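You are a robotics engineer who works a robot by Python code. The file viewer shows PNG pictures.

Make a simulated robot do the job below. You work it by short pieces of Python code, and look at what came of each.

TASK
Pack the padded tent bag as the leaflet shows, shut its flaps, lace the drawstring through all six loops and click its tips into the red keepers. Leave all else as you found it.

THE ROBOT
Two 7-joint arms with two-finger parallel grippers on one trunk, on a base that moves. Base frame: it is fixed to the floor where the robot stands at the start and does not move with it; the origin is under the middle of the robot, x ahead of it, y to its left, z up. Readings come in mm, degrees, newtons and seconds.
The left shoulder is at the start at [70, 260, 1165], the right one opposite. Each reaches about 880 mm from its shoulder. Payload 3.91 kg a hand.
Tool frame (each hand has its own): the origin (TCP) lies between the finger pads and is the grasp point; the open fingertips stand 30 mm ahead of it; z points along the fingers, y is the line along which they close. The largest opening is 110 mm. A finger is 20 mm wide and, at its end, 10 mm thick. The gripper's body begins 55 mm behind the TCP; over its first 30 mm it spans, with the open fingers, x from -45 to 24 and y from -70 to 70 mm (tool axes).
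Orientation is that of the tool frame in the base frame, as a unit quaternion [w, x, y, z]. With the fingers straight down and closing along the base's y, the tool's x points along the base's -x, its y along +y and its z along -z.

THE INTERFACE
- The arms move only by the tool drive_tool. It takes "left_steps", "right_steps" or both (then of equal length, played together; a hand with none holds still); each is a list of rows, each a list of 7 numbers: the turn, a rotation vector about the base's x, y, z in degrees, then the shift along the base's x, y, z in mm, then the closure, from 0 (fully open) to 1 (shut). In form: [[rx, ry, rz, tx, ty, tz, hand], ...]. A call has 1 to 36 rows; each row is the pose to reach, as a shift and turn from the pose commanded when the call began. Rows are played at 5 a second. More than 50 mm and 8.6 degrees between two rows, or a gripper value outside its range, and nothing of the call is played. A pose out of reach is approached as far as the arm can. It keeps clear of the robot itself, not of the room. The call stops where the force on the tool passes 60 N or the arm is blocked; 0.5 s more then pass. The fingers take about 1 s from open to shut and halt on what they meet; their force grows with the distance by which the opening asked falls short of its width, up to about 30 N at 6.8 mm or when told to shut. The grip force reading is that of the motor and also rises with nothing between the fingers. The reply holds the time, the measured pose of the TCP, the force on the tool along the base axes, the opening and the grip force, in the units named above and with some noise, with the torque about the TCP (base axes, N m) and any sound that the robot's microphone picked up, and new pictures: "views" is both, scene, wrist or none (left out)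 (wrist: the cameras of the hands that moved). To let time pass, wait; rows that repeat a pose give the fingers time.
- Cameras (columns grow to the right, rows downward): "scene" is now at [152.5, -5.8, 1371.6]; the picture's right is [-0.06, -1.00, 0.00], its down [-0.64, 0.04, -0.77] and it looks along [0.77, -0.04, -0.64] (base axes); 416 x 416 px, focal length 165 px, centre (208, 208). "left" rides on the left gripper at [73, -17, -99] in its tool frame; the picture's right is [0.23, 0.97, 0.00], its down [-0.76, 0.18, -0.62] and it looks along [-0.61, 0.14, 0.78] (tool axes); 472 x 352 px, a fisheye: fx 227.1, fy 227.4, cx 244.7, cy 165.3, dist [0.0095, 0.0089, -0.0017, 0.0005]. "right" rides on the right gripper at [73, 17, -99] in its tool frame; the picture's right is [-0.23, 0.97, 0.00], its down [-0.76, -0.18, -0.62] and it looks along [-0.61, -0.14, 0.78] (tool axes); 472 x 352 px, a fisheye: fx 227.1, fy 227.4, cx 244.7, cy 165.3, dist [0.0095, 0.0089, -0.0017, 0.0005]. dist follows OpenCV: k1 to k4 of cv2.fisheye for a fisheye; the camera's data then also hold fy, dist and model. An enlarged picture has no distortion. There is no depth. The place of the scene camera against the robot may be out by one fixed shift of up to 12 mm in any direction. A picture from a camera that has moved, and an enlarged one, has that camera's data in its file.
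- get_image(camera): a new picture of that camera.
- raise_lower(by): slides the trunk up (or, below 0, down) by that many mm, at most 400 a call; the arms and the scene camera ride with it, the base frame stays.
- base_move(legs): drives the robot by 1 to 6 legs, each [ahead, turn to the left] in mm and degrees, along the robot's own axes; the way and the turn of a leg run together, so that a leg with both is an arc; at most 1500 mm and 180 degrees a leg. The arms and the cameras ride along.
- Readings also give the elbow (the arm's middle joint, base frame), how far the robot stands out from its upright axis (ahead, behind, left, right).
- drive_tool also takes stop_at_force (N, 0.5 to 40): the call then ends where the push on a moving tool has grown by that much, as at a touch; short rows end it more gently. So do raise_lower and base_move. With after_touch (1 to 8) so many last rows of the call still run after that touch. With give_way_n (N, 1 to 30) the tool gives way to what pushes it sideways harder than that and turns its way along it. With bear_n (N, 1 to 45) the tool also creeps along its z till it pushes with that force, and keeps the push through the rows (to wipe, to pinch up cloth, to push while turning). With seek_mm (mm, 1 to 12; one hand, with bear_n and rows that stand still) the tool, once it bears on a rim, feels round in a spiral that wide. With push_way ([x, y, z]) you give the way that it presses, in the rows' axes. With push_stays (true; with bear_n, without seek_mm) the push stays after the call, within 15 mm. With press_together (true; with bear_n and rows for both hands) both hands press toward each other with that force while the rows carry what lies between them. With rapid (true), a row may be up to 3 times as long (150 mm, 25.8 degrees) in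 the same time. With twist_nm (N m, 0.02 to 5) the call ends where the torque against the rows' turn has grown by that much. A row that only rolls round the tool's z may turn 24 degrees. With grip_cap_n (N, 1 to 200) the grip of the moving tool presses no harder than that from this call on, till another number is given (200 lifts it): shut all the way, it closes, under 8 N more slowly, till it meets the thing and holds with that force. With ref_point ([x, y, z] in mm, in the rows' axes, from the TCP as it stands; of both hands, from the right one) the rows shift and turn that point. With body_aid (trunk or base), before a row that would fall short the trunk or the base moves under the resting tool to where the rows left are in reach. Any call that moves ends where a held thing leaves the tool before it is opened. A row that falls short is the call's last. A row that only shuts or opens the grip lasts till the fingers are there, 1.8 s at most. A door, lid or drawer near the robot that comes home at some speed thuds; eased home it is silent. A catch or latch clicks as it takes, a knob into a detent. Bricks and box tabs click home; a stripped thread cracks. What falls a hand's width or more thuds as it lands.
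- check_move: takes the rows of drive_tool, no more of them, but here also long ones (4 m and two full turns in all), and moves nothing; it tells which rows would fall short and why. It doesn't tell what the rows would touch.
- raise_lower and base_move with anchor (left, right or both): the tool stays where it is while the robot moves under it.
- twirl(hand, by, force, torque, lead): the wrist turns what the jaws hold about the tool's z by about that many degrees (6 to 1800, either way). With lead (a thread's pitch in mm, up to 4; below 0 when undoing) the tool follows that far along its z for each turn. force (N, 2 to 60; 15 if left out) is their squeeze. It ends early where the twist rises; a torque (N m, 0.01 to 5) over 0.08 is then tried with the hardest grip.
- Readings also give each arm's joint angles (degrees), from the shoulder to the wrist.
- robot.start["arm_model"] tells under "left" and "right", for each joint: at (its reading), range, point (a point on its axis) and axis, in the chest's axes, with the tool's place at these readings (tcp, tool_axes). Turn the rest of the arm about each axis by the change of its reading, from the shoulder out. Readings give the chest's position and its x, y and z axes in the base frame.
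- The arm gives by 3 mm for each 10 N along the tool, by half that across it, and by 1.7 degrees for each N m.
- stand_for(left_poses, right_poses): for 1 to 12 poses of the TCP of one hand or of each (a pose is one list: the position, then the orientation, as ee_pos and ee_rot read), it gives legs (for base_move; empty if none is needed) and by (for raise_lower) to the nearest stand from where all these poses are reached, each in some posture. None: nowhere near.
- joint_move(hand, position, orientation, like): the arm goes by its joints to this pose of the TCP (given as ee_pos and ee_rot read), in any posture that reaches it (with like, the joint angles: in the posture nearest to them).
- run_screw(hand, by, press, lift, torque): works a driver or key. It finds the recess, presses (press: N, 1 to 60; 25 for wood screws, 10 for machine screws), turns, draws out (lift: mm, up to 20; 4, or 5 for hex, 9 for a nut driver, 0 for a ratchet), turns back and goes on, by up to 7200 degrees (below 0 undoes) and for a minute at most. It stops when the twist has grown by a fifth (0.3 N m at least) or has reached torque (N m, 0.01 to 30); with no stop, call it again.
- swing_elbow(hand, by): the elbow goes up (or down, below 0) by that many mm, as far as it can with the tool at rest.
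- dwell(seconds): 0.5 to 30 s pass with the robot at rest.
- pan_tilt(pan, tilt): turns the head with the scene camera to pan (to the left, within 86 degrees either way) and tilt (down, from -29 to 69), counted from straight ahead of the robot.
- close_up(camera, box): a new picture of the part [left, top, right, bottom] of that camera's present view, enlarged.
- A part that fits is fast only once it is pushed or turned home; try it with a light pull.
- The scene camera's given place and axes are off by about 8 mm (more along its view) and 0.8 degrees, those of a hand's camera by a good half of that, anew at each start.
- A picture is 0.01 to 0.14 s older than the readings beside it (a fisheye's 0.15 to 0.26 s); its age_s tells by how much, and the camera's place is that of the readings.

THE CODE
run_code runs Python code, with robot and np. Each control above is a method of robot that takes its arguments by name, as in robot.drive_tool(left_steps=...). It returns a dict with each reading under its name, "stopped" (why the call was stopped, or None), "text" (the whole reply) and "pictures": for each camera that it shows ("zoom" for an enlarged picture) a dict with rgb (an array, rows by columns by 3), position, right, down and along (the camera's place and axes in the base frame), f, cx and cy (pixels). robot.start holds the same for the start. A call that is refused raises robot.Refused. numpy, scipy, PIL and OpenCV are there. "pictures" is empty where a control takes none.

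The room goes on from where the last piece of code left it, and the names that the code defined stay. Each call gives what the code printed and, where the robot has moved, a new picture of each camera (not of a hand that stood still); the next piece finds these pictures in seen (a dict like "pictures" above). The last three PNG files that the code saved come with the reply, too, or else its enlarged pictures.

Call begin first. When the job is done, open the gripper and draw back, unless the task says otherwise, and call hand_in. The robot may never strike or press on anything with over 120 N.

Request:
begin()

```text
The code runs in /workdir/runs/start0.
time_s: 0.0
left_ee_pos: [527.9, 246.6, 1064.8]
left_ee_rot: [-0.001, 0.0, 1.0, 0.0]
left_ft_force: [-0.1, -0.4, -0.1]
left_moment: [-0.02, -0.02, 0.0]
left_width: 110.1
left_grip_force: 0.1
left_joint angles: [121.5, 30.6, -109.1, 99.3, -83.6, 26.1, 155.6]
left_elbow: [366.3, 428.4, 1334.4]
right_ee_pos: [360.9, -135.1, 1056.1]
right_ee_rot: [0.0, 0.0, 1.0, 0.0]
right_ft_force: [-0.8, 0.2, -0.7]
right_moment: [0.01, 0.02, -0.02]
right_width: 109.8
right_grip_force: 0.0
right_joint angles: [115.3, 22.3, -83.6, 135.4, -83.6, 27.6, -154.0]
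right_elbow: [396.4, -374.6, 1322.3]
trunk travel left (down, up): [-675.0, 265.0]
robot x, y, heading: [0.9, 3.0, 0.1]
stands out: [578.0, 284.0, 503.0, 444.0]
chest position: [1.0, -0.6, 1166.4]
chest axes: [[1.0, 0.0, -0.0002], [0.0, 1.0, 0.0], [0.0002, 0.0, 1.0]]
head pan, tilt: [-3.3, 39.8]
at 0 s; pictures: scene, right, left
```

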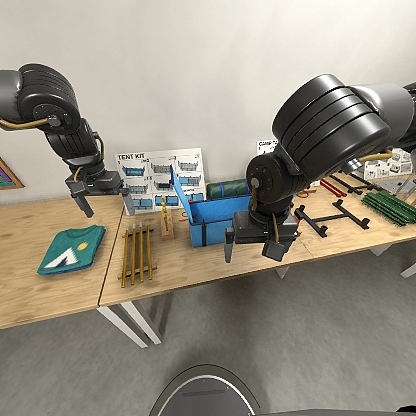

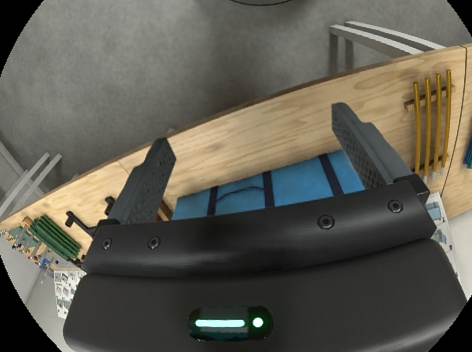

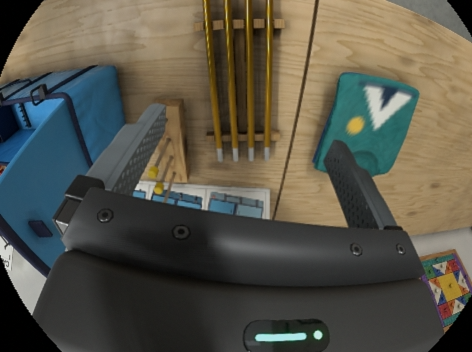

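```python
import numpy as np, cv2
from PIL import Image
print(robot.start.keys())
def save(p,name):
    Image.fromarray(p['rgb'] if isinstance(p,dict) else p).save(name)
r=robot.close_up(camera='scene',box=[112,140,212,220]); save(r['pictures']['zoom'],'a.png'); print(r['pictures']['zoom']['rgb'].shape)
r=robot.close_up(camera='scene',box=[105,150,305,300]); save(r['pictures']['zoom'],'b.png')
print(r['text'])
print(robot.start['arm_model'])
```

```text
dict_keys(['stopped', 'text', 'time_s', 'left_ee_pos', 'left_ee_rot', 'left_ft_force', 'left_moment', 'left_width', 'left_grip_force', 'left_joint angles', 'left_elbow', 'right_ee_pos', 'right_ee_rot', 'right_ft_force', 'right_moment', 'right_width', 'right_grip_force', 'right_joint angles', 'right_elbow', 'trunk travel left (down, up)', 'robot x, y, heading', 'stands out', 'chest position', 'chest axes', 'head pan, tilt', 'pictures', 'arm_model'])
(416, 416, 3)
2.08 times; it has an f, cx and cy of its own
{'left': {'at': [121.51, 30.62, -109.07, 99.31, -83.65, 26.08, 155.61], 'range': [[-66.0, 170.0], [-23.0, 147.0], [-147.0, 147.0], [2.0, 144.0], [-84.0, 84.0], [-115.0, 115.0], [-172.0, 172.0]], 'point': [[69.8, 187.7, 0.1], [69.8, 260.1, 0.1], [153.1, 317.9, 51.2], [365.4, 427.6, 169.5], [496.3, 233.7, 160.1], [527.4, 247.8, 90.5], [527.4, 247.8, 35.5]], 'axis': [[0.0, -1.0, 0.0], [-0.5229, 0.0, 0.8524], [-0.7336, -0.5093, -0.45], [0.3524, 0.2812, -0.8926], [-0.8179, -0.371, -0.4397], [-0.4131, 0.9107, -0.0001], [-0.0001, 0.0, 1.0]], 'slides': [False, False, False, False, False, False, False], 'tcp': [527.4, 247.8, -99.5], 'tool_axes': [[-1.0, -0.0001, -0.0001], [-0.0001, 1.0, 0.0], [0.0001, 0.0, -1.0]]}, 'right': {'at': [115.28, 22.27, -83.6, 135.37, -83.65, 27.63, -154.01], 'range': [[-66.0, 170.0], [-23.0, 147.0],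 [-147.0, 147.0], [2.0, 144.0], [-84.0, 84.0], [-115.0, 115.0], [-172.0, 172.0]], 'point': [[69.8, -187.8, 0.1], [69.8, -260.2, 0.1], [164.8, -303.2, 45.0], [395.5, -375.1, 157.8], [329.7, -150.5, 149.6], [362.1, -134.7, 80.9], [362.1, -134.7, 25.9]], 'axis': [[0.0, -1.0, 0.0], [0.4272, 0.0, -0.9041], [0.8367, -0.3789, 0.3954], [-0.4628, -0.1032, 0.8805], [0.7962, 0.3882, 0.464], [-0.4385, 0.8987, 0.0005], [0.0, 0.0005, -1.0]], 'slides': [False, False, False, False, False, False, False], 'tcp': [362.0, -134.6, -109.1], 'tool_axes': [[-1.0, -0.0003, 0.0], [-0.0003, 1.0, 0.0005], [0.0, 0.0005, -1.0]]}}
at 0 s; pictures: a.png, b.png
```

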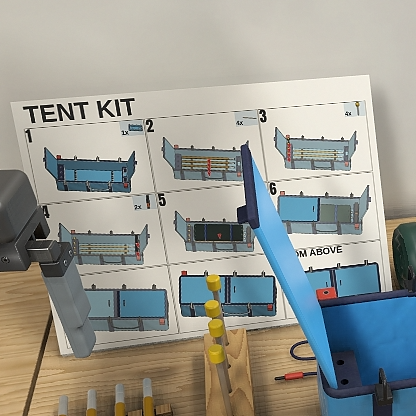

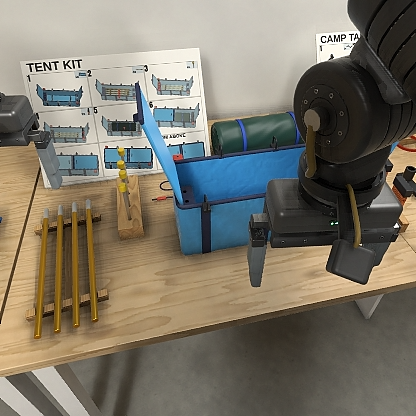

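```python
from scipy.spatial.transform import Rotation as Rot, Slerp
import time
S={'last':robot.start}
def q2R(q): return Rot.from_quat([q[1],q[2],q[3],q[0]])
def R2q(R):
    q=R.as_quat(); return [q[3],q[0],q[1],q[2]]
CMD={h:{'p':np.array(robot.start[h+'_ee_pos'],float),'R':q2R(robot.start[h+'_ee_rot']),'g':0.0} for h in ('left','right')}
def upd(r):
    S['last']=r
    return r
def pos(h): return np.array(S['last'][h+'_ee_pos'],float)
def rot(h): return q2R(S['last'][h+'_ee_rot'])
def brief(r,hs=('left','right')):
    print('t',r.get('time_s'),'stopped',r.get('stopped'))
    for h in hs:
        R=q2R(r[h+'_ee_rot']).as_matrix()
        print(' ',h,np.round(r[h+'_ee_pos'],1),'z',np.round(R[:,2],3),'y',np.round(R[:,1],3),'F',r[h+'_ft_force'],'M',r[h+'_moment'],'w',r[h+'_width'],'gf',r[h+'_grip_force'],'J',r[h+'_joint angles'])
    for l in r['text'].split('\n'):
        if any(k in l.lower() for k in ('sound','click','thud','short','heard','left the','reach')): print('  !!',l)
def mkrows(h,wps,step=40,ang=7.5):
    # wps: list of (p,R,g) absolute; relative to measured pose
    p0=pos(h);R0=rot(h)
    rows=[];pp=p0;Rp=R0;gp=CMD[h]['g']
    for (p,R,g) in wps:
        p=pp if p is None else np.array(p,float); R=Rp if R is None else R; g=gp if g is None else g
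        d=np.linalg.norm(p-pp); a=np.degrees((R*Rp.inv()).magnitude())
        n=max(1,int(np.ceil(max(d/step,a/ang))))
        rv=(R*Rp.inv()).as_rotvec()
        for i in range(1,n+1):
            t=i/n
            Ri=Rot.from_rotvec(rv*t)*Rp
            rows.append(list((Ri*R0.inv()).as_rotvec(degrees=True))+list(pp+(p-pp)*t-p0)+[g])
        pp,Rp,gp=p,R,g
    return [[float(v) for v in r] for r in rows]
DOWN=q2R([0,0,1,0])
def Rz(a): return Rot.from_euler('z',a,degrees=True)
def Ry(a): return Rot.from_euler('y',a,degrees=True)
def Rx(a): return Rot.from_euler('x',a,degrees=True)
rl=mkrows('left',[([480,450,1150],None,0)])
rr=mkrows('right',[([400,-450,1150],None,0)])
print(robot.check_move(left_steps=rl)['text'])
print(robot.check_move(right_steps=rr)['text'])
r=upd(robot.drive_tool(left_steps=rl)); brief(r)
r=upd(robot.drive_tool(right_steps=rr)); brief(r)
print(r['text'])
```

```text
every row is in reach
right hand would fall short: row 4, 5, 6, 7, 8, 9 (row 4: joint 5, 7 at its end (1 is at the shoulder); short by 36.0 mm and 0.0 degrees; another posture of the arm reaches the last pose; with body_aid the robot looks for a place from which the rows are in reach)
t 1.8 stopped None
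  left [ 479.5  452.3 1149.4] z [ 0.    -0.004 -1.   ] y [ 0.     1.    -0.004] F [1.0, 0.1, 0.1] M [0.03, 0.03, -0.01] w 110.1 gf 0.0 J [149.8, 43.2, -143.1, 94.3, -82.8, 38.8, 123.8]
  right [ 360.9 -134.6 1056.1] z [ 0.  0. -1.] y [0. 1. 0.] F [0.1, -0.2, -0.3] M [-0.04, 0.0, 0.03] w 109.8 gf 0.1 J [115.3, 22.3, -83.6, 135.3, -83.7, 27.7, -154.1]
t 3.1 stopped None
  left [ 479.6  452.  1149.8] z [ 0.002  0.    -1.   ] y [0. 1. 0.] F [0.3, 0.4, 0.2] M [-0.02, 0.0, 0.0] w 110.1 gf 0.1 J [149.7, 43.1, -143.0, 94.4, -82.8, 38.6, 124.0]
  right [ 372.8 -241.  1087.2] z [ 0.  0. -1.] y [0. 1. 0.] F [0.2, -0.8, 0.4] M [-0.03, -0.04, 0.0] w 109.8 gf 0.0 J [126.9, 40.3, -94.0, 136.3, -82.9, 33.8, -172.8]
  !! right hand out of reach, approached as far as the arm can: row 4 (row 4: joint 5, 7 at its end (1 is at the shoulder); short by 35.0 mm and 0.0 degrees)
time_s: 3.1
left_ee_pos: [479.6, 452.0, 1149.8]
left_ee_rot: [0.001, 0.0, 1.0, 0.0]
left_ft_force: [0.3, 0.4, 0.2]
left_moment: [-0.02, 0.0, 0.0]
left_width: 110.1
left_grip_force: 0.1
left_joint angles: [149.7, 43.1, -143.0, 94.4, -82.8, 38.6, 124.0]
left_elbow: [236.7, 504.8, 1404.4]
right_ee_pos: [372.8, -241.0, 1087.2]
right_ee_rot: [0.0, 0.0, 1.0, 0.0]
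right_ft_force: [0.2, -0.8, 0.4]
right_moment: [-0.03, -0.04, 0.0]
right_width: 109.8
right_grip_force: 0.0
right_joint angles: [126.9, 40.3, -94.0, 136.3, -82.9, 33.8, -172.8]
right_elbow: [318.6, -479.5, 1350.8]
right hand out of reach, approached as far as the arm can: row 4 (row 4: joint 5, 7 at its end (1 is at the shoulder); short by 35.0 mm and 0.0 degrees)
right joints allow a turn about the tool's z of: [340.0, 0.0]
trunk travel left (down, up): [-675.0, 265.0]
robot x, y, heading: [0.9, 3.0, 0.1]
stands out: [532.0, 284.0, 590.0, 547.0]
chest position: [0.7, -0.2, 1166.1]
chest axes: [[1.0, 0.0, 0.0], [0.0, 1.0, -0.0006], [0.0, 0.0006, 1.0]]
head pan, tilt: [-3.3, 39.8]
at 3 s; pictures: scene, right, left
```

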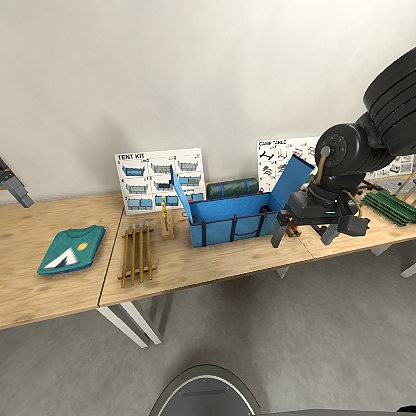

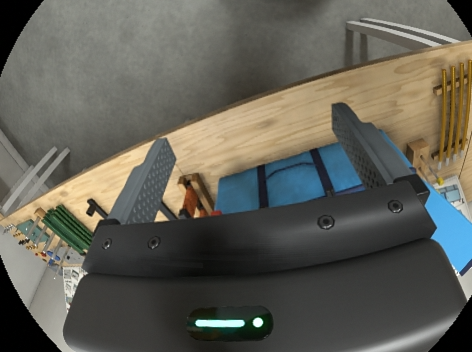

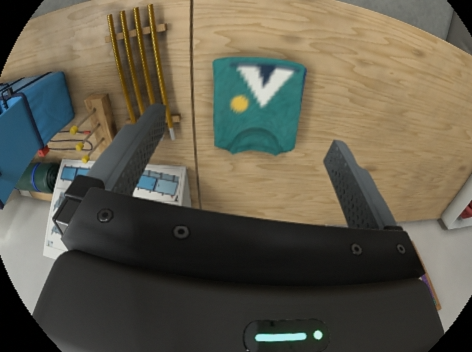

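```python
def zoom(cam,box,name=None,scale=2):
    r=robot.close_up(camera=cam,box=[int(b) for b in box]); p=r['pictures']['zoom']
    if name:
        im=Image.fromarray(p['rgb']); im=im.resize((int(im.width*scale),int(im.height*scale)),Image.BICUBIC); im.save(name)
    return p
z1=zoom('scene',[115,148,185,218],'a.png')
z2=zoom('scene',[160,160,320,260],'b.png')
z3=zoom('scene',[150,148,220,218],'c.png')
print({k:v for k,v in z2.items() if k!='rgb'}, z2['rgb'].shape)
print({k:v for k,v in seen['left'].items() if k!='rgb'})
```

```text
{'position': array([ 152.4,   -5.2, 1372.1]), 'right': array([-5.740e-02, -9.984e-01,  6.000e-04]), 'down': array([-0.6388,  0.0363, -0.7685]), 'along': array([ 0.7672, -0.0445, -0.6398]), 'f': 428.1, 'cx': 124.8, 'cy': 202.8, 'age_s': 0.116} (416, 416, 3)
{'position': array([ 406.7,  435. , 1249.6]), 'right': array([-2.270e-01,  9.739e-01,  2.000e-04]), 'down': array([0.7611, 0.1772, 0.624 ]), 'along': array([ 0.6077,  0.1418, -0.7814]), 'f': 227.1, 'cx': 244.7, 'cy': 165.3, 'fy': 227.4, 'dist': array([ 0.0095,  0.0089, -0.0017,  0.0005]), 'model': 'fisheye', 'age_s': 0.183}
at 3 s; pictures: a.png, b.png, c.png
```

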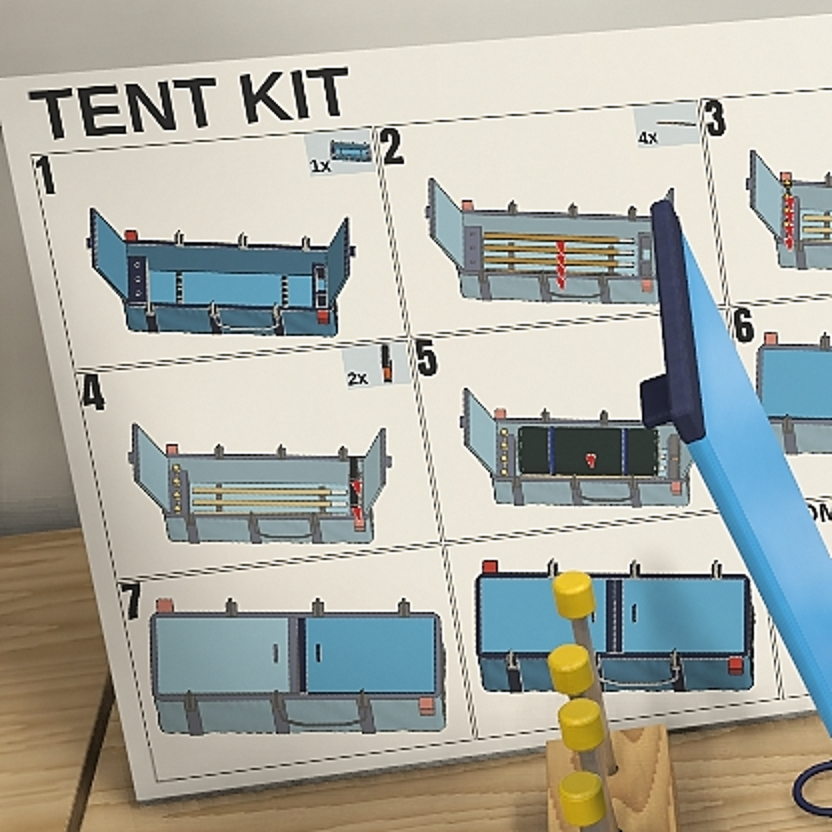

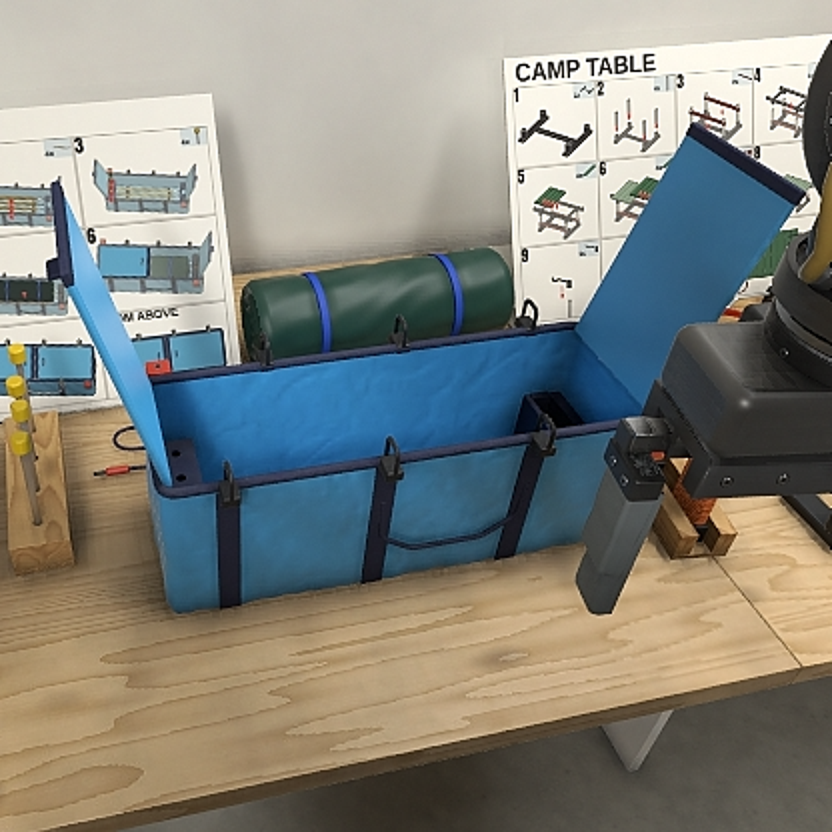

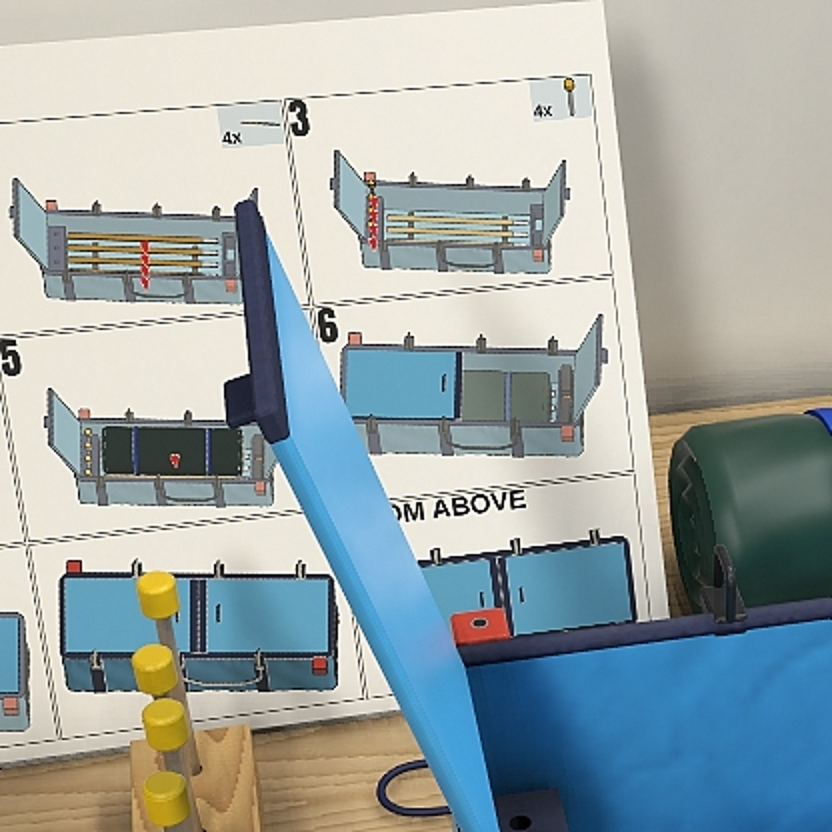

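```python
def ray(c,u,v):
    if c.get('model')=='fisheye':
        K=np.array([[c['f'],0,c['cx']],[0,c['fy'],c['cy']],[0,0,1.]])
        x=(u-c['cx'])/c['f']; y=(v-c['cy'])/c['fy']; td=np.hypot(x,y); th=td; k=c['dist']
        for _ in range(20): th=td/(1+k[0]*th**2+k[1]*th**4+k[2]*th**6+k[3]*th**8)
        s=np.sin(th)/max(td,1e-9); d=np.array([x*s,y*s,np.cos(th)])
    else:
        d=np.array([(u-c['cx'])/c['f'],(v-c['cy'])/c.get('fy',c['f']),1.])
    w=d[0]*np.array(c['right'])+d[1]*np.array(c['down'])+d[2]*np.array(c['along'])
    return np.array(c['position'],float),w/np.linalg.norm(w)
def proj(c,P):
    P=np.asarray(P,float); d=P-np.array(c['position'])
    x=d@np.array(c['right']);y=d@np.array(c['down']);z=d@np.array(c['along'])
    if c.get('model')=='fisheye':
        r=np.hypot(x,y); th=np.arctan2(r,z);k=c['dist']; td=th*(1+k[0]*th**2+k[1]*th**4+k[2]*th**6+k[3]*th**8)
        s=td/np.maximum(r,1e-9)
        return np.stack([c['cx']+c['f']*x*s,c['cy']+c['fy']*y*s],-1)
    return np.stack([c['cx']+c['f']*x/z,c['cy']+c.get('fy',c['f'])*y/z],-1)
def onz(c,u,v,z):
    o,d=ray(c,u,v); return o+d*(z-o[2])/d[2]
def onplane(c,u,v,p,n):
    o,d=ray(c,u,v); n=np.array(n,float); return o+d*((np.array(p)-o)@n)/(d@n)
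def tri(obs):
    A=np.zeros((3,3));b=np.zeros(3);rs=[]
    for c,u,v in obs:
        o,d=ray(c,u,v); M=np.eye(3)-np.outer(d,d);A+=M;b+=M@o;rs.append((o,M))
    P=np.linalg.solve(A,b); return P,[round(float(np.linalg.norm(M@(P-o))),1) for o,M in rs]
AM=robot.start['arm_model']
def chest():
    r=S['last']; return np.array(r['chest position'],float), np.array(r['chest axes'],float).T
def fk(h,q,ch=None,allp=False):
    m=AM[h]; R=np.eye(3); t=np.zeros(3); pts=[]; axs=[]
    for i in range(7):
        a=np.array(m['axis'][i]);a=a/np.linalg.norm(a);p=np.array(m['point'][i])
        pts.append(R@p+t);axs.append(R@a)
        Ri=Rot.from_rotvec(a*np.radians(q[i]-m['at'][i])).as_matrix()
        t=R@(p-Ri@p)+t; R=R@Ri
    P=R@np.array(m['tcp'])+t; T=R@np.array(m['tool_axes']).T
    cp,cR=ch if ch is not None else chest()
    if allp: return cp+cR@P,cR@T,[cp+cR@x for x in pts],[cR@x for x in axs]
    return cp+cR@P,cR@T
for h in ('left','right'):
    print(fk(h,S['last'][h+'_joint angles']),pos(h))
sc=seen['scene'];lf=seen['left']
print(tri([(sc,104,227),(lf,306,153)]))
print(tri([(sc,38,271),(lf,308,63)]), tri([(sc,93,264),(lf,215,59)]))
print(tri([(sc,123,286),(lf,152,5)]), tri([(sc,151,278),(lf,112,15)]))
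```

```text
(array([ 479.84448144,  451.17433961, 1149.66659736]), array([[-9.99996821e-01,  7.42809022e-04,  2.41391134e-03],
       [ 7.41710331e-04,  9.99999806e-01, -4.56079968e-04],
       [-2.41424965e-03, -4.54278090e-04, -9.99997168e-01]])) [ 479.6  452.  1149.8]
(array([ 373.92631381, -242.32278396, 1089.13203778]), array([[-9.99999816e-01,  6.65793811e-04, -1.19505585e-04],
       [ 6.65778998e-04,  1.00000012e+00,  1.24101885e-04],
       [ 1.19738196e-04,  1.24022297e-04, -1.00000029e+00]])) [ 372.8 -241.  1087.2]
(array([860.28416156, 682.54407563, 607.03248705]), [89.7, 89.7])
(array([472.72245896, 560.72604063, 847.61358538]), [7.9, 7.9]) (array([508.29233576, 400.22106988, 823.59532353]), [3.1, 3.1])
(array([421.73259422, 264.56397984, 819.18844576]), [3.0, 3.0]) (array([445.23590031, 178.28230781, 815.49667372]), [4.0, 4.0])
at 3 s; pictures: none, as the robot has not moved
```

```python
def move(h,wps,step=40,ang=7.5,chk=True,quiet=False,**kw):
    rows=mkrows(h,wps,step,ang)
    if chk:
        t=robot.check_move(**{h+'_steps':rows[:36]})['text']
        if 'every row is in reach' not in t:
            print('CHECK:',t); raise Exception('not in reach')
    assert len(rows)<=36,len(rows)
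    r=upd(robot.drive_tool(**{h+'_steps':rows},**kw))
    CMD[h]['g']=rows[-1][6]
    if not quiet: brief(r,(h,))
    return r
scA=seen['scene'];lfA=seen['left']
r=move('left',[([600,300,1130],Rz(-10)*Ry(-20)*DOWN,0)],views='wrist')
lfB=r['pictures']['left']
```

```text
t 4.8 stopped None
  left [ 601.   296.7 1128.7] z [ 0.333 -0.056 -0.941] y [0.17  0.986 0.001] F [0.0, -0.4, -0.6] M [0.02, -0.01, -0.01] w 110.1 gf 0.1 J [135.0, 33.8, -125.4, 95.1, -64.9, 20.7, 140.2]
at 5 s; pictures: scene, left
```

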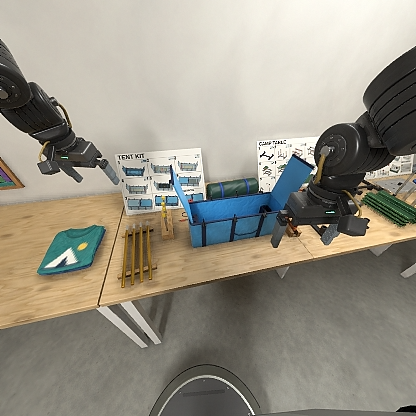

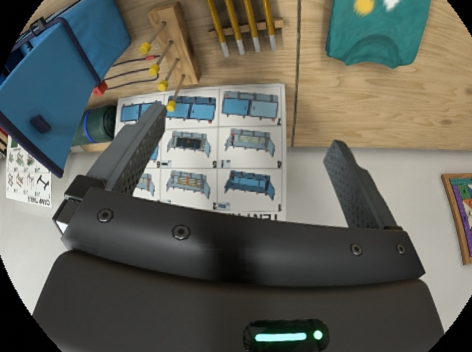

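```python
def zoom(cam,box,name=None,scale=2,flip=False):
    r=robot.close_up(camera=cam,box=[int(b) for b in box]); p=r['pictures']['zoom']
    if name:
        im=Image.fromarray(p['rgb']); im=im.resize((int(im.width*scale),int(im.height*scale)),Image.BICUBIC)
        if flip: im=im.rotate(180)
        im.save(name)
    return p
z1=zoom('left',[110,75,225,160],'a.png',flip=True)
z2=zoom('left',[70,0,210,105],'b.png',flip=True)
print(z1['rgb'].shape)
```

```text
(472, 472, 3)
at 5 s; pictures: a.png, b.png
```

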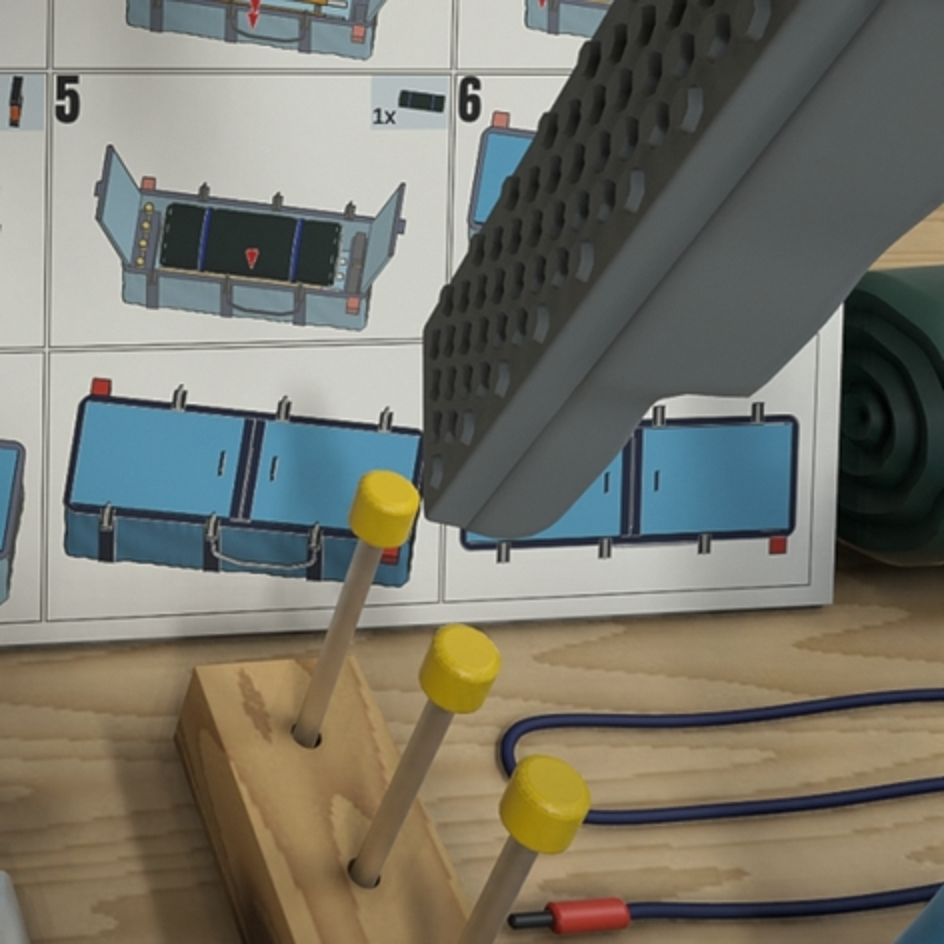

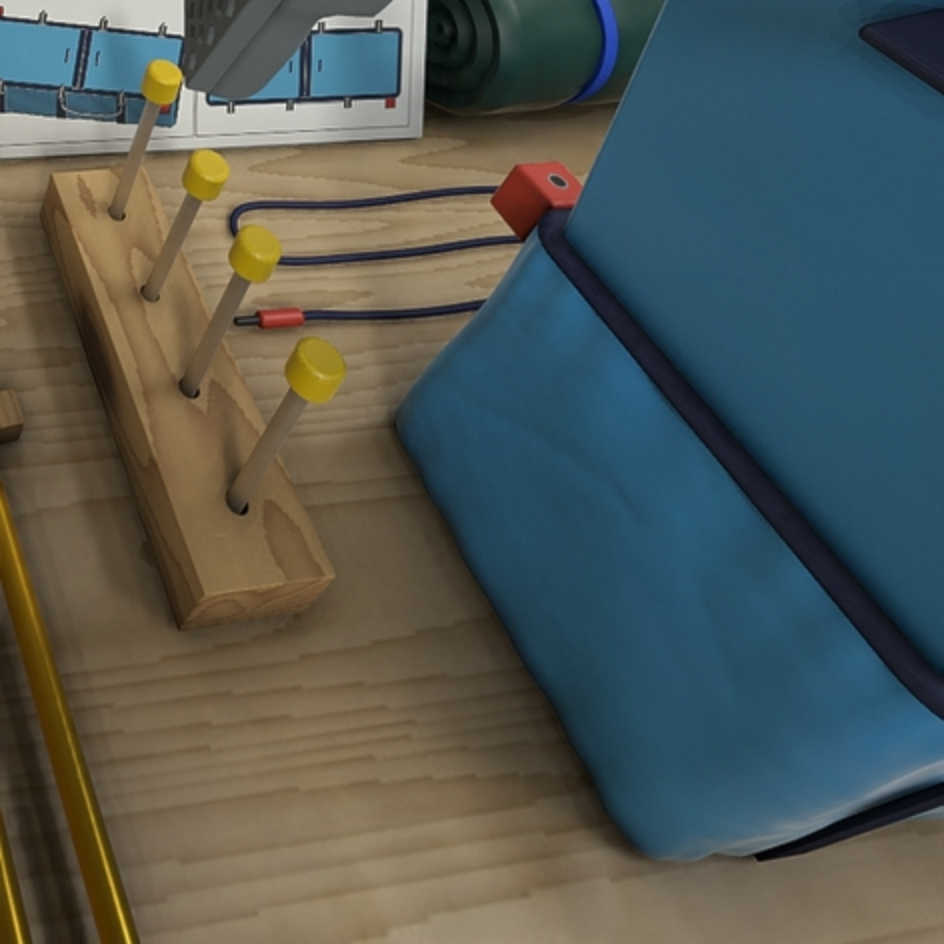

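```python
print(tri([(scA,170.8,165.0),(lfB,63,177)]))
print(tri([(scA,163.2,198.0),(lfB,171,107)]))
r=upd(robot.raise_lower(by=180)); brief(r)
r=move('left',[([520,-30,1290],DOWN,0)],views='both')
lfC=r['pictures']['left'];scC=r['pictures']['scene']
```

```text
(array([ 689.54945837,   92.21907604, 1120.28842792]), [2.4, 2.4])
(array([764.54286481, 162.60452431, 929.36259839]), [0.6, 0.6])
t 7.5 stopped None
  left [ 602.7  297.  1310.1] z [ 0.333 -0.054 -0.941] y [0.169 0.986 0.003] F [0.4, 0.2, 0.6] M [0.02, 0.01, -0.03] w 110.1 gf 0.1 J [135.1, 33.8, -125.3, 94.9, -65.0, 20.9, 140.0]
  right [ 374.3 -241.9 1267.5] z [-0.002  0.    -1.   ] y [0. 1. 0.] F [0.1, -0.7, 0.0] M [0.01, 0.03, 0.01] w 109.8 gf 0.1 J [126.6, 40.2, -93.0, 136.1, -83.6, 34.2, -172.9]
t 10.5 stopped None
  left [ 519.2  -29.6 1290.6] z [ 0.008 -0.006 -1.   ] y [ 0.004  1.    -0.006] F [-0.1, -1.0, 0.3] M [0.01, 0.01, 0.0] w 110.1 gf 0.1 J [128.4, -8.4, -112.2, 75.4, -72.4, 43.3, 173.0]
at 11 s; pictures: scene, right, left
```

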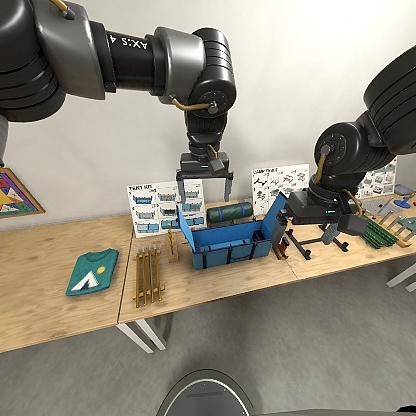

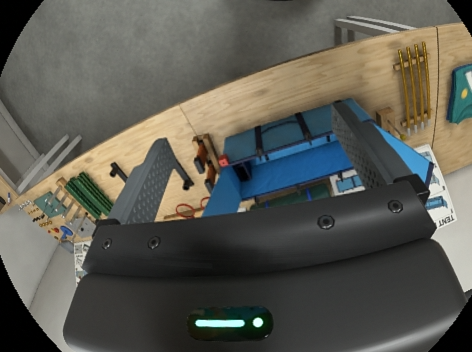

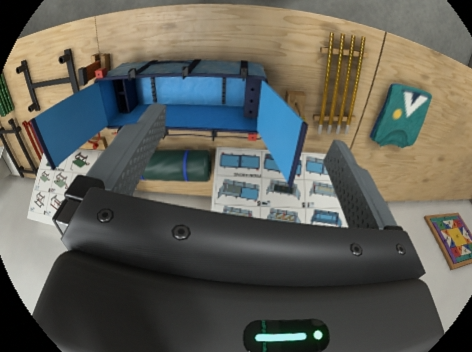

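```python
zC1=zoom('left',[70,30,290,160],'a.png',flip=True)
zC2=zoom('left',[210,140,300,230],'b.png',flip=True)
r=move('left',[([640,-60,1260],Ry(8)*DOWN,0)],views='both')
lfD=r['pictures']['left']
zD1=zoom('left',[70,0,300,190],'c.png',flip=True)
```

```text
CHECK: left hand would fall short: row 2, 3, 4 (row 2: the arm would meet the robot's body; short by 12.0 mm and 1.0 degrees; no clear posture reaches the last pose from here; it does with the base 200.0 mm ahead and 0.0 to the left; it does with the tool turned by [-10.0, -11.0, 2.0] degrees about the base axes; with body_aid the robot looks for a place from which the rows are in reach)
Traceback (most recent call last):
  File "code8", line 4, in <module>
    r=move('left',[([640,-60,1260],Ry(8)*DOWN,0)],views='both')
  File "code5", line 7, in move
    print('CHECK:',t); raise Exception('not in reach')
                       ^^^^^^^^^^^^^^^^^^^^^^^^^^^^^^^
Exception: not in reach
at 11 s; pictures: scene, a.png, b.png
```

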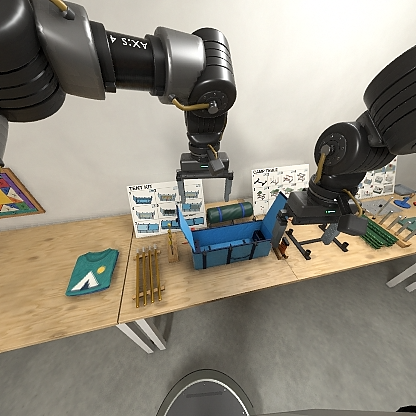

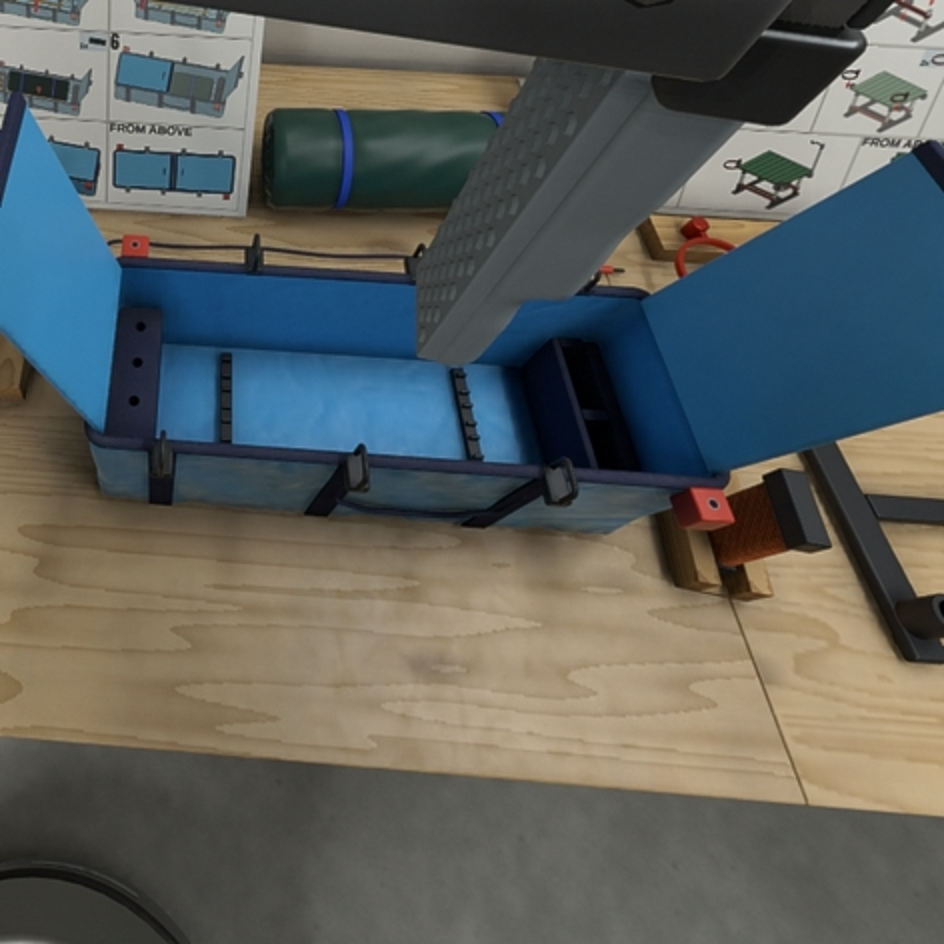

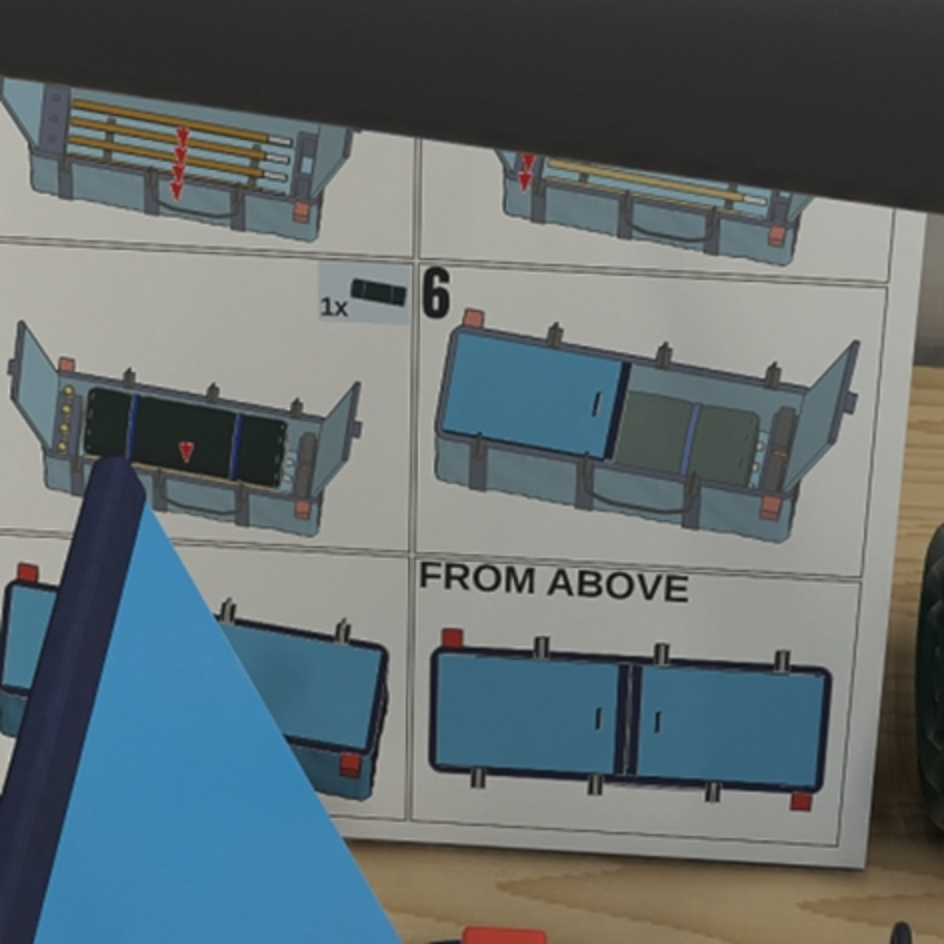

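```python
def disp(p,scale=2,flip=False):
    c=dict(p); im=Image.fromarray(p['rgb']); W,H=im.size
    im=im.resize((int(W*scale),int(H*scale)),Image.BICUBIC)
    c['f']=p['f']*scale; c['cx']=p['cx']*scale; c['cy']=p['cy']*scale
    if 'fy' in p: c['fy']=p['fy']*scale
    if flip:
        im=im.rotate(180); c['cx']=W*scale-c['cx']; c['cy']=H*scale-c['cy']; c['right']=-np.array(p['right']); c['down']=-np.array(p['down'])
    c['rgb']=np.array(im); return c
V={}
def look(cam,box,name,scale=2,flip=None):
    if flip is None: flip=(cam!='scene')
    r=robot.close_up(camera=cam,box=[int(b) for b in box]); c=disp(r['pictures']['zoom'],scale,flip)
    c['cam']=cam
    if cam!='scene': c['tp']=pos(cam); c['tR']=rot(cam)
    V[name]=c; save(c,name+'.png'); return c
V['C1']=disp(zC1,2,True)
c=look('scene',[160,185,310,290],'s1')
c=look('right',[170,90,370,220],'r1')
print({k:v for k,v in zC1.items() if k!='rgb'})
```

```text
{'position': array([ 445.5,  -46.7, 1389.7]), 'right': array([-0.2238,  0.9746, -0.0055]), 'down': array([0.7586, 0.1778, 0.6268]), 'along': array([ 0.6119,  0.1361, -0.7792]), 'f': 348.7, 'cx': 391.9, 'cy': 391.6, 'age_s': 0.188}
at 11 s; pictures: s1.png, r1.png
```

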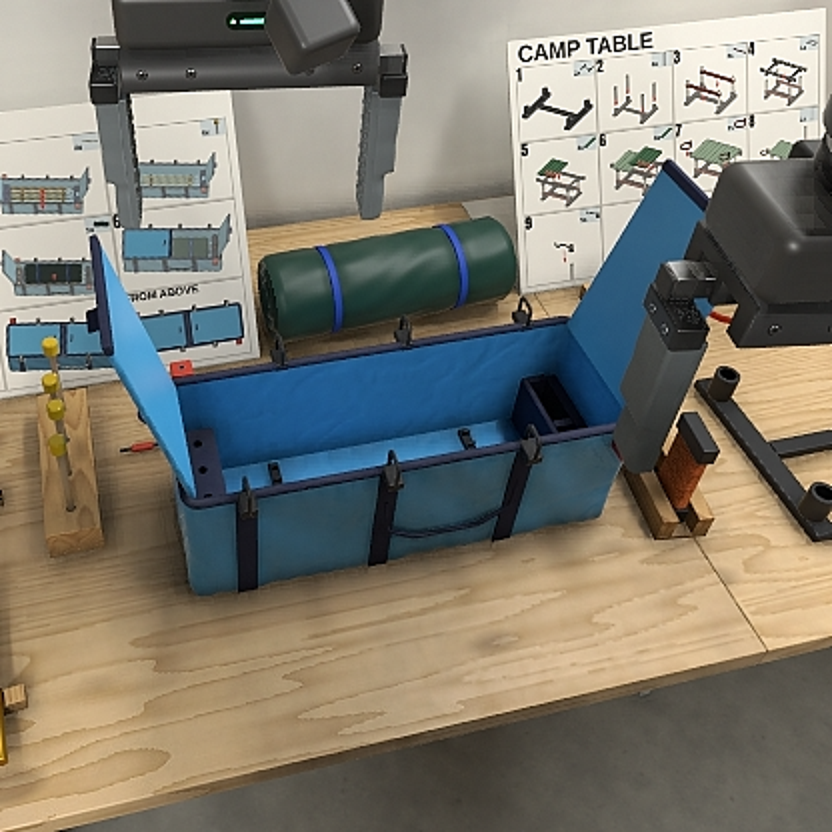

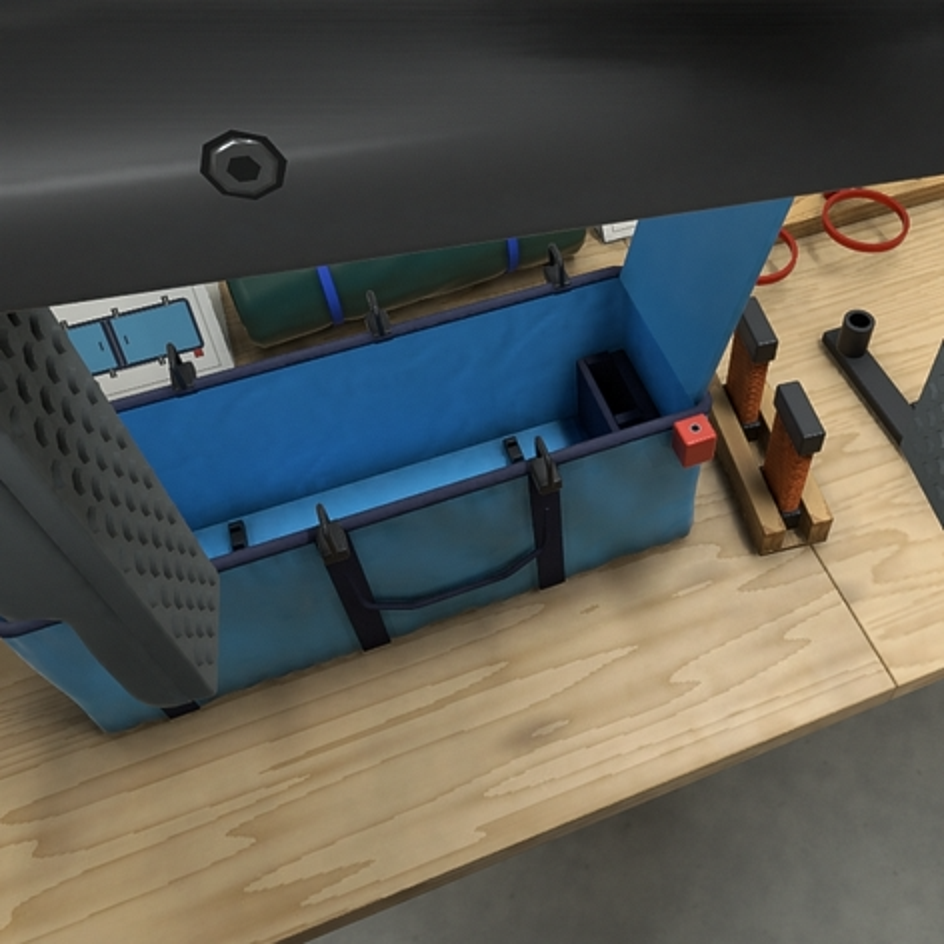

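```python
def T(name,*obs):
    P,res=tri([(V[o[0]] if isinstance(o[0],str) else o[0],o[1],o[2]) for o in obs]); print(name,np.round(P,1),res); return P
T('keeperF',('C1',714,504),('r1',695,428))
T('keeperR',('C1',135,244),('s1',182,367))
T('seam front',('C1',806,804),('r1',894,686),('s1',766,651))
T('F1 top',('C1',163,432),('s1',246,479))
T('F2 top',('C1',362,447),('r1',320,506),('s1',391,451))
T('F3 top',('C1',566,459),('r1',539,438),('s1',531,426))
T('R1 top',('C1',257,235),('r1',171,344),('s1',277,337))
T('R2 top',('r1',371,291),('s1',405,316))
T('R3 top',('r1',554,246),('s1',524,296))
T('peg hole rear',('C1',141,326),('s1',198,445))
T('peg hole 2',('C1',137,362),('s1',202,470))
T('winder front top corner',('C1',831,546),('r1',825,433),('s1',720,448))
T('flapR top rear',('C1',933,143),('s1',668,160))
T('flapL top rear',('C1',18,94),('s1',94,237))
T('rail L rear',('C1',226,354),('r1',236,522),('s1',274,463))
T('rail R rear',('C1',457,369),('r1',510,438),('s1',463,430))
T('roll strap L top',('C1',342,110),('s1',322,247))
T('pocket rear left',('C1',556,340),('r1',578,360),('s1',521,378))
```

```text
keeperF [ 619.3 -350.3  933.7] [1.8, 1.8]
keeperR [706.2  32.9 959.1] [4.1, 4.1]
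seam front [ 495.8 -446.4  806.9] [1.6, 6.7, 5.9]
F1 top [575.6 -17.8 973.2] [3.3, 3.3]
F2 top [ 601.4 -136.8  955.7] [3.2, 5.3, 8.2]
F3 top [ 620.5 -255.8  955.7] [2.2, 5.9, 7.7]
R1 top [744.2 -53.8 947.2] [4.3, 3.1, 7.2]
R2 top [ 779.9 -175.7  934.7] [4.7, 4.7]
R3 top [ 813.7 -304.   921.1] [6.3, 6.3]
peg hole rear [677.4  22.4 887.4] [3.8, 3.8]
peg hole 2 [647.   18.3 890.9] [4.2, 4.2]
winder front top corner [ 619.1 -428.   914.3] [0.6, 8.0, 8.5]
flapR top rear [ 738.  -359.  1140.2] [2.0, 2.0]
flapL top rear [ 690.9   90.1 1118.1] [4.4, 4.4]
rail L rear [708.3 -49.1 805.9] [3.4, 4.6, 7.7]
rail R rear [ 740.  -247.1  804.4] [2.7, 5.4, 8.0]
roll strap L top [ 897.9 -110.   933.3] [2.1, 2.1]
pocket rear left [ 751.8 -302.3  866.1] [3.8, 6.6, 10.0]
at 11 s; pictures: none, as the robot has not moved
```

```python
r=upd(robot.base_move(legs=[[0,-42],[225,0],[0,52]])); print(r['text'])
r=upd(robot.pan_tilt(pan=-5,tilt=55))
```

```text
time_s: 17.0
left_ee_pos: [686.3, -90.8, 1289.6]
left_ee_rot: [0.001, -0.087, 0.996, -0.003]
left_ft_force: [-0.4, 0.2, 0.4]
left_moment: [-0.01, -0.02, 0.03]
left_width: 110.1
left_grip_force: 0.0
left_joint angles: [128.3, -8.5, -112.1, 75.2, -72.7, 43.4, 172.8]
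left_elbow: [501.5, 84.9, 1567.1]
right_ee_pos: [581.6, -326.1, 1268.0]
right_ee_rot: [0.0, -0.089, 0.996, 0.001]
right_ft_force: [-0.3, -0.1, -0.1]
right_moment: [0.0, 0.02, 0.01]
right_width: 109.8
right_grip_force: 0.0
right_joint angles: [126.4, 40.3, -92.9, 136.2, -83.7, 34.1, -172.9]
right_elbow: [568.6, -569.4, 1527.1]
trunk travel left (down, up): [-854.0, 86.0]
robot x, y, heading: [170.9, -154.6, 10.1]
stands out: [565.0, 284.0, 325.0, 547.0]
chest position: [169.7, -153.4, 1343.5]
chest axes: [[0.9841, 0.1779, -0.0003], [-0.1779, 0.9841, -0.0003], [0.0002, 0.0003, 1.0]]
head pan, tilt: [-3.3, 39.8]
at 18 s; pictures: scene, right, left
```

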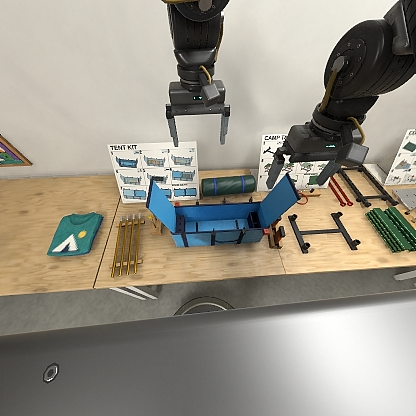

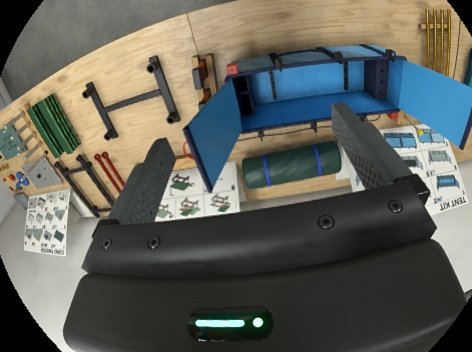

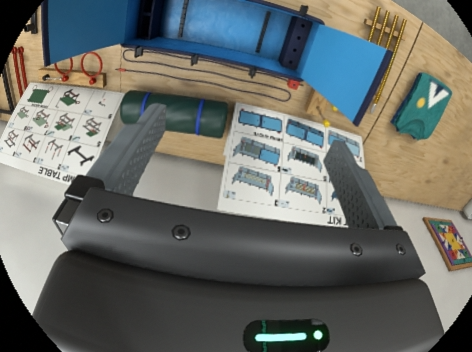

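```python
YAW=10.0
O=np.array([670.,-150.,0]); RW=Rz(YAW)
def W(x,y,z): return O+RW.apply([x,y,z])
def toW(P): return RW.inv().apply(np.asarray(P,float)-O)
def TR(yaw=0,pitch=0,roll=0):
    # tool orientation in work frame: yaw about z first (own spin), then pitch (forward +, about -y), roll (about x)
    return RW*Rx(roll)*Ry(-pitch)*Rz(yaw)*DOWN
def T(name,*obs):
    P,res=tri([(V[o[0]] if isinstance(o[0],str) else o[0],o[1],o[2]) for o in obs]); print(name,'W',np.round(toW(P),1),res); return toW(P)
def brief(r,hs=('left','right')):
    print('t',r.get('time_s'),'stopped',r.get('stopped'))
    for h in hs:
        R=(RW.inv()*q2R(r[h+'_ee_rot'])).as_matrix()
        print(' ',h,'W',np.round(toW(r[h+'_ee_pos']),1),'z',np.round(R[:,2],3),'y',np.round(R[:,1],3),'Fw',np.round(RW.inv().apply(r[h+'_ft_force']),1),'M',r[h+'_moment'],'w',r[h+'_width'],'gf',r[h+'_grip_force'],'J',np.round(r[h+'_joint angles']).astype(int).tolist())
    for l in r['text'].split('\n'):
        if any(k in l.lower() for k in ('sound','click','thud','short','heard','left the','reach','microph')): print('  !!',l)
np.set_printoptions(suppress=True)
c=look('left',[105,0,330,130],'L1')
c=look('right',[215,30,415,160],'R1')
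r=move('left',[(W(-45,0,1200),TR(13),0)],views='both')
c=look('left',[95,0,335,200],'L2')
```

```text
CHECK: left hand would fall short: row 1, 2, 3, 4 (row 1: joint 5, 7 at its end (1 is at the shoulder); short by 12.0 mm and 1.0 degrees; another posture of the arm reaches the last pose; with body_aid the robot looks for a place from which the rows are in reach)
Traceback (most recent call last):
  File "code12", line 21, in <module>
    r=move('left',[(W(-45,0,1200),TR(13),0)],views='both')
  File "code5", line 7, in move
    print('CHECK:',t); raise Exception('not in reach')
                       ^^^^^^^^^^^^^^^^^^^^^^^^^^^^^^^
Exception: not in reach
at 18 s; pictures: scene, L1.png, R1.png
```

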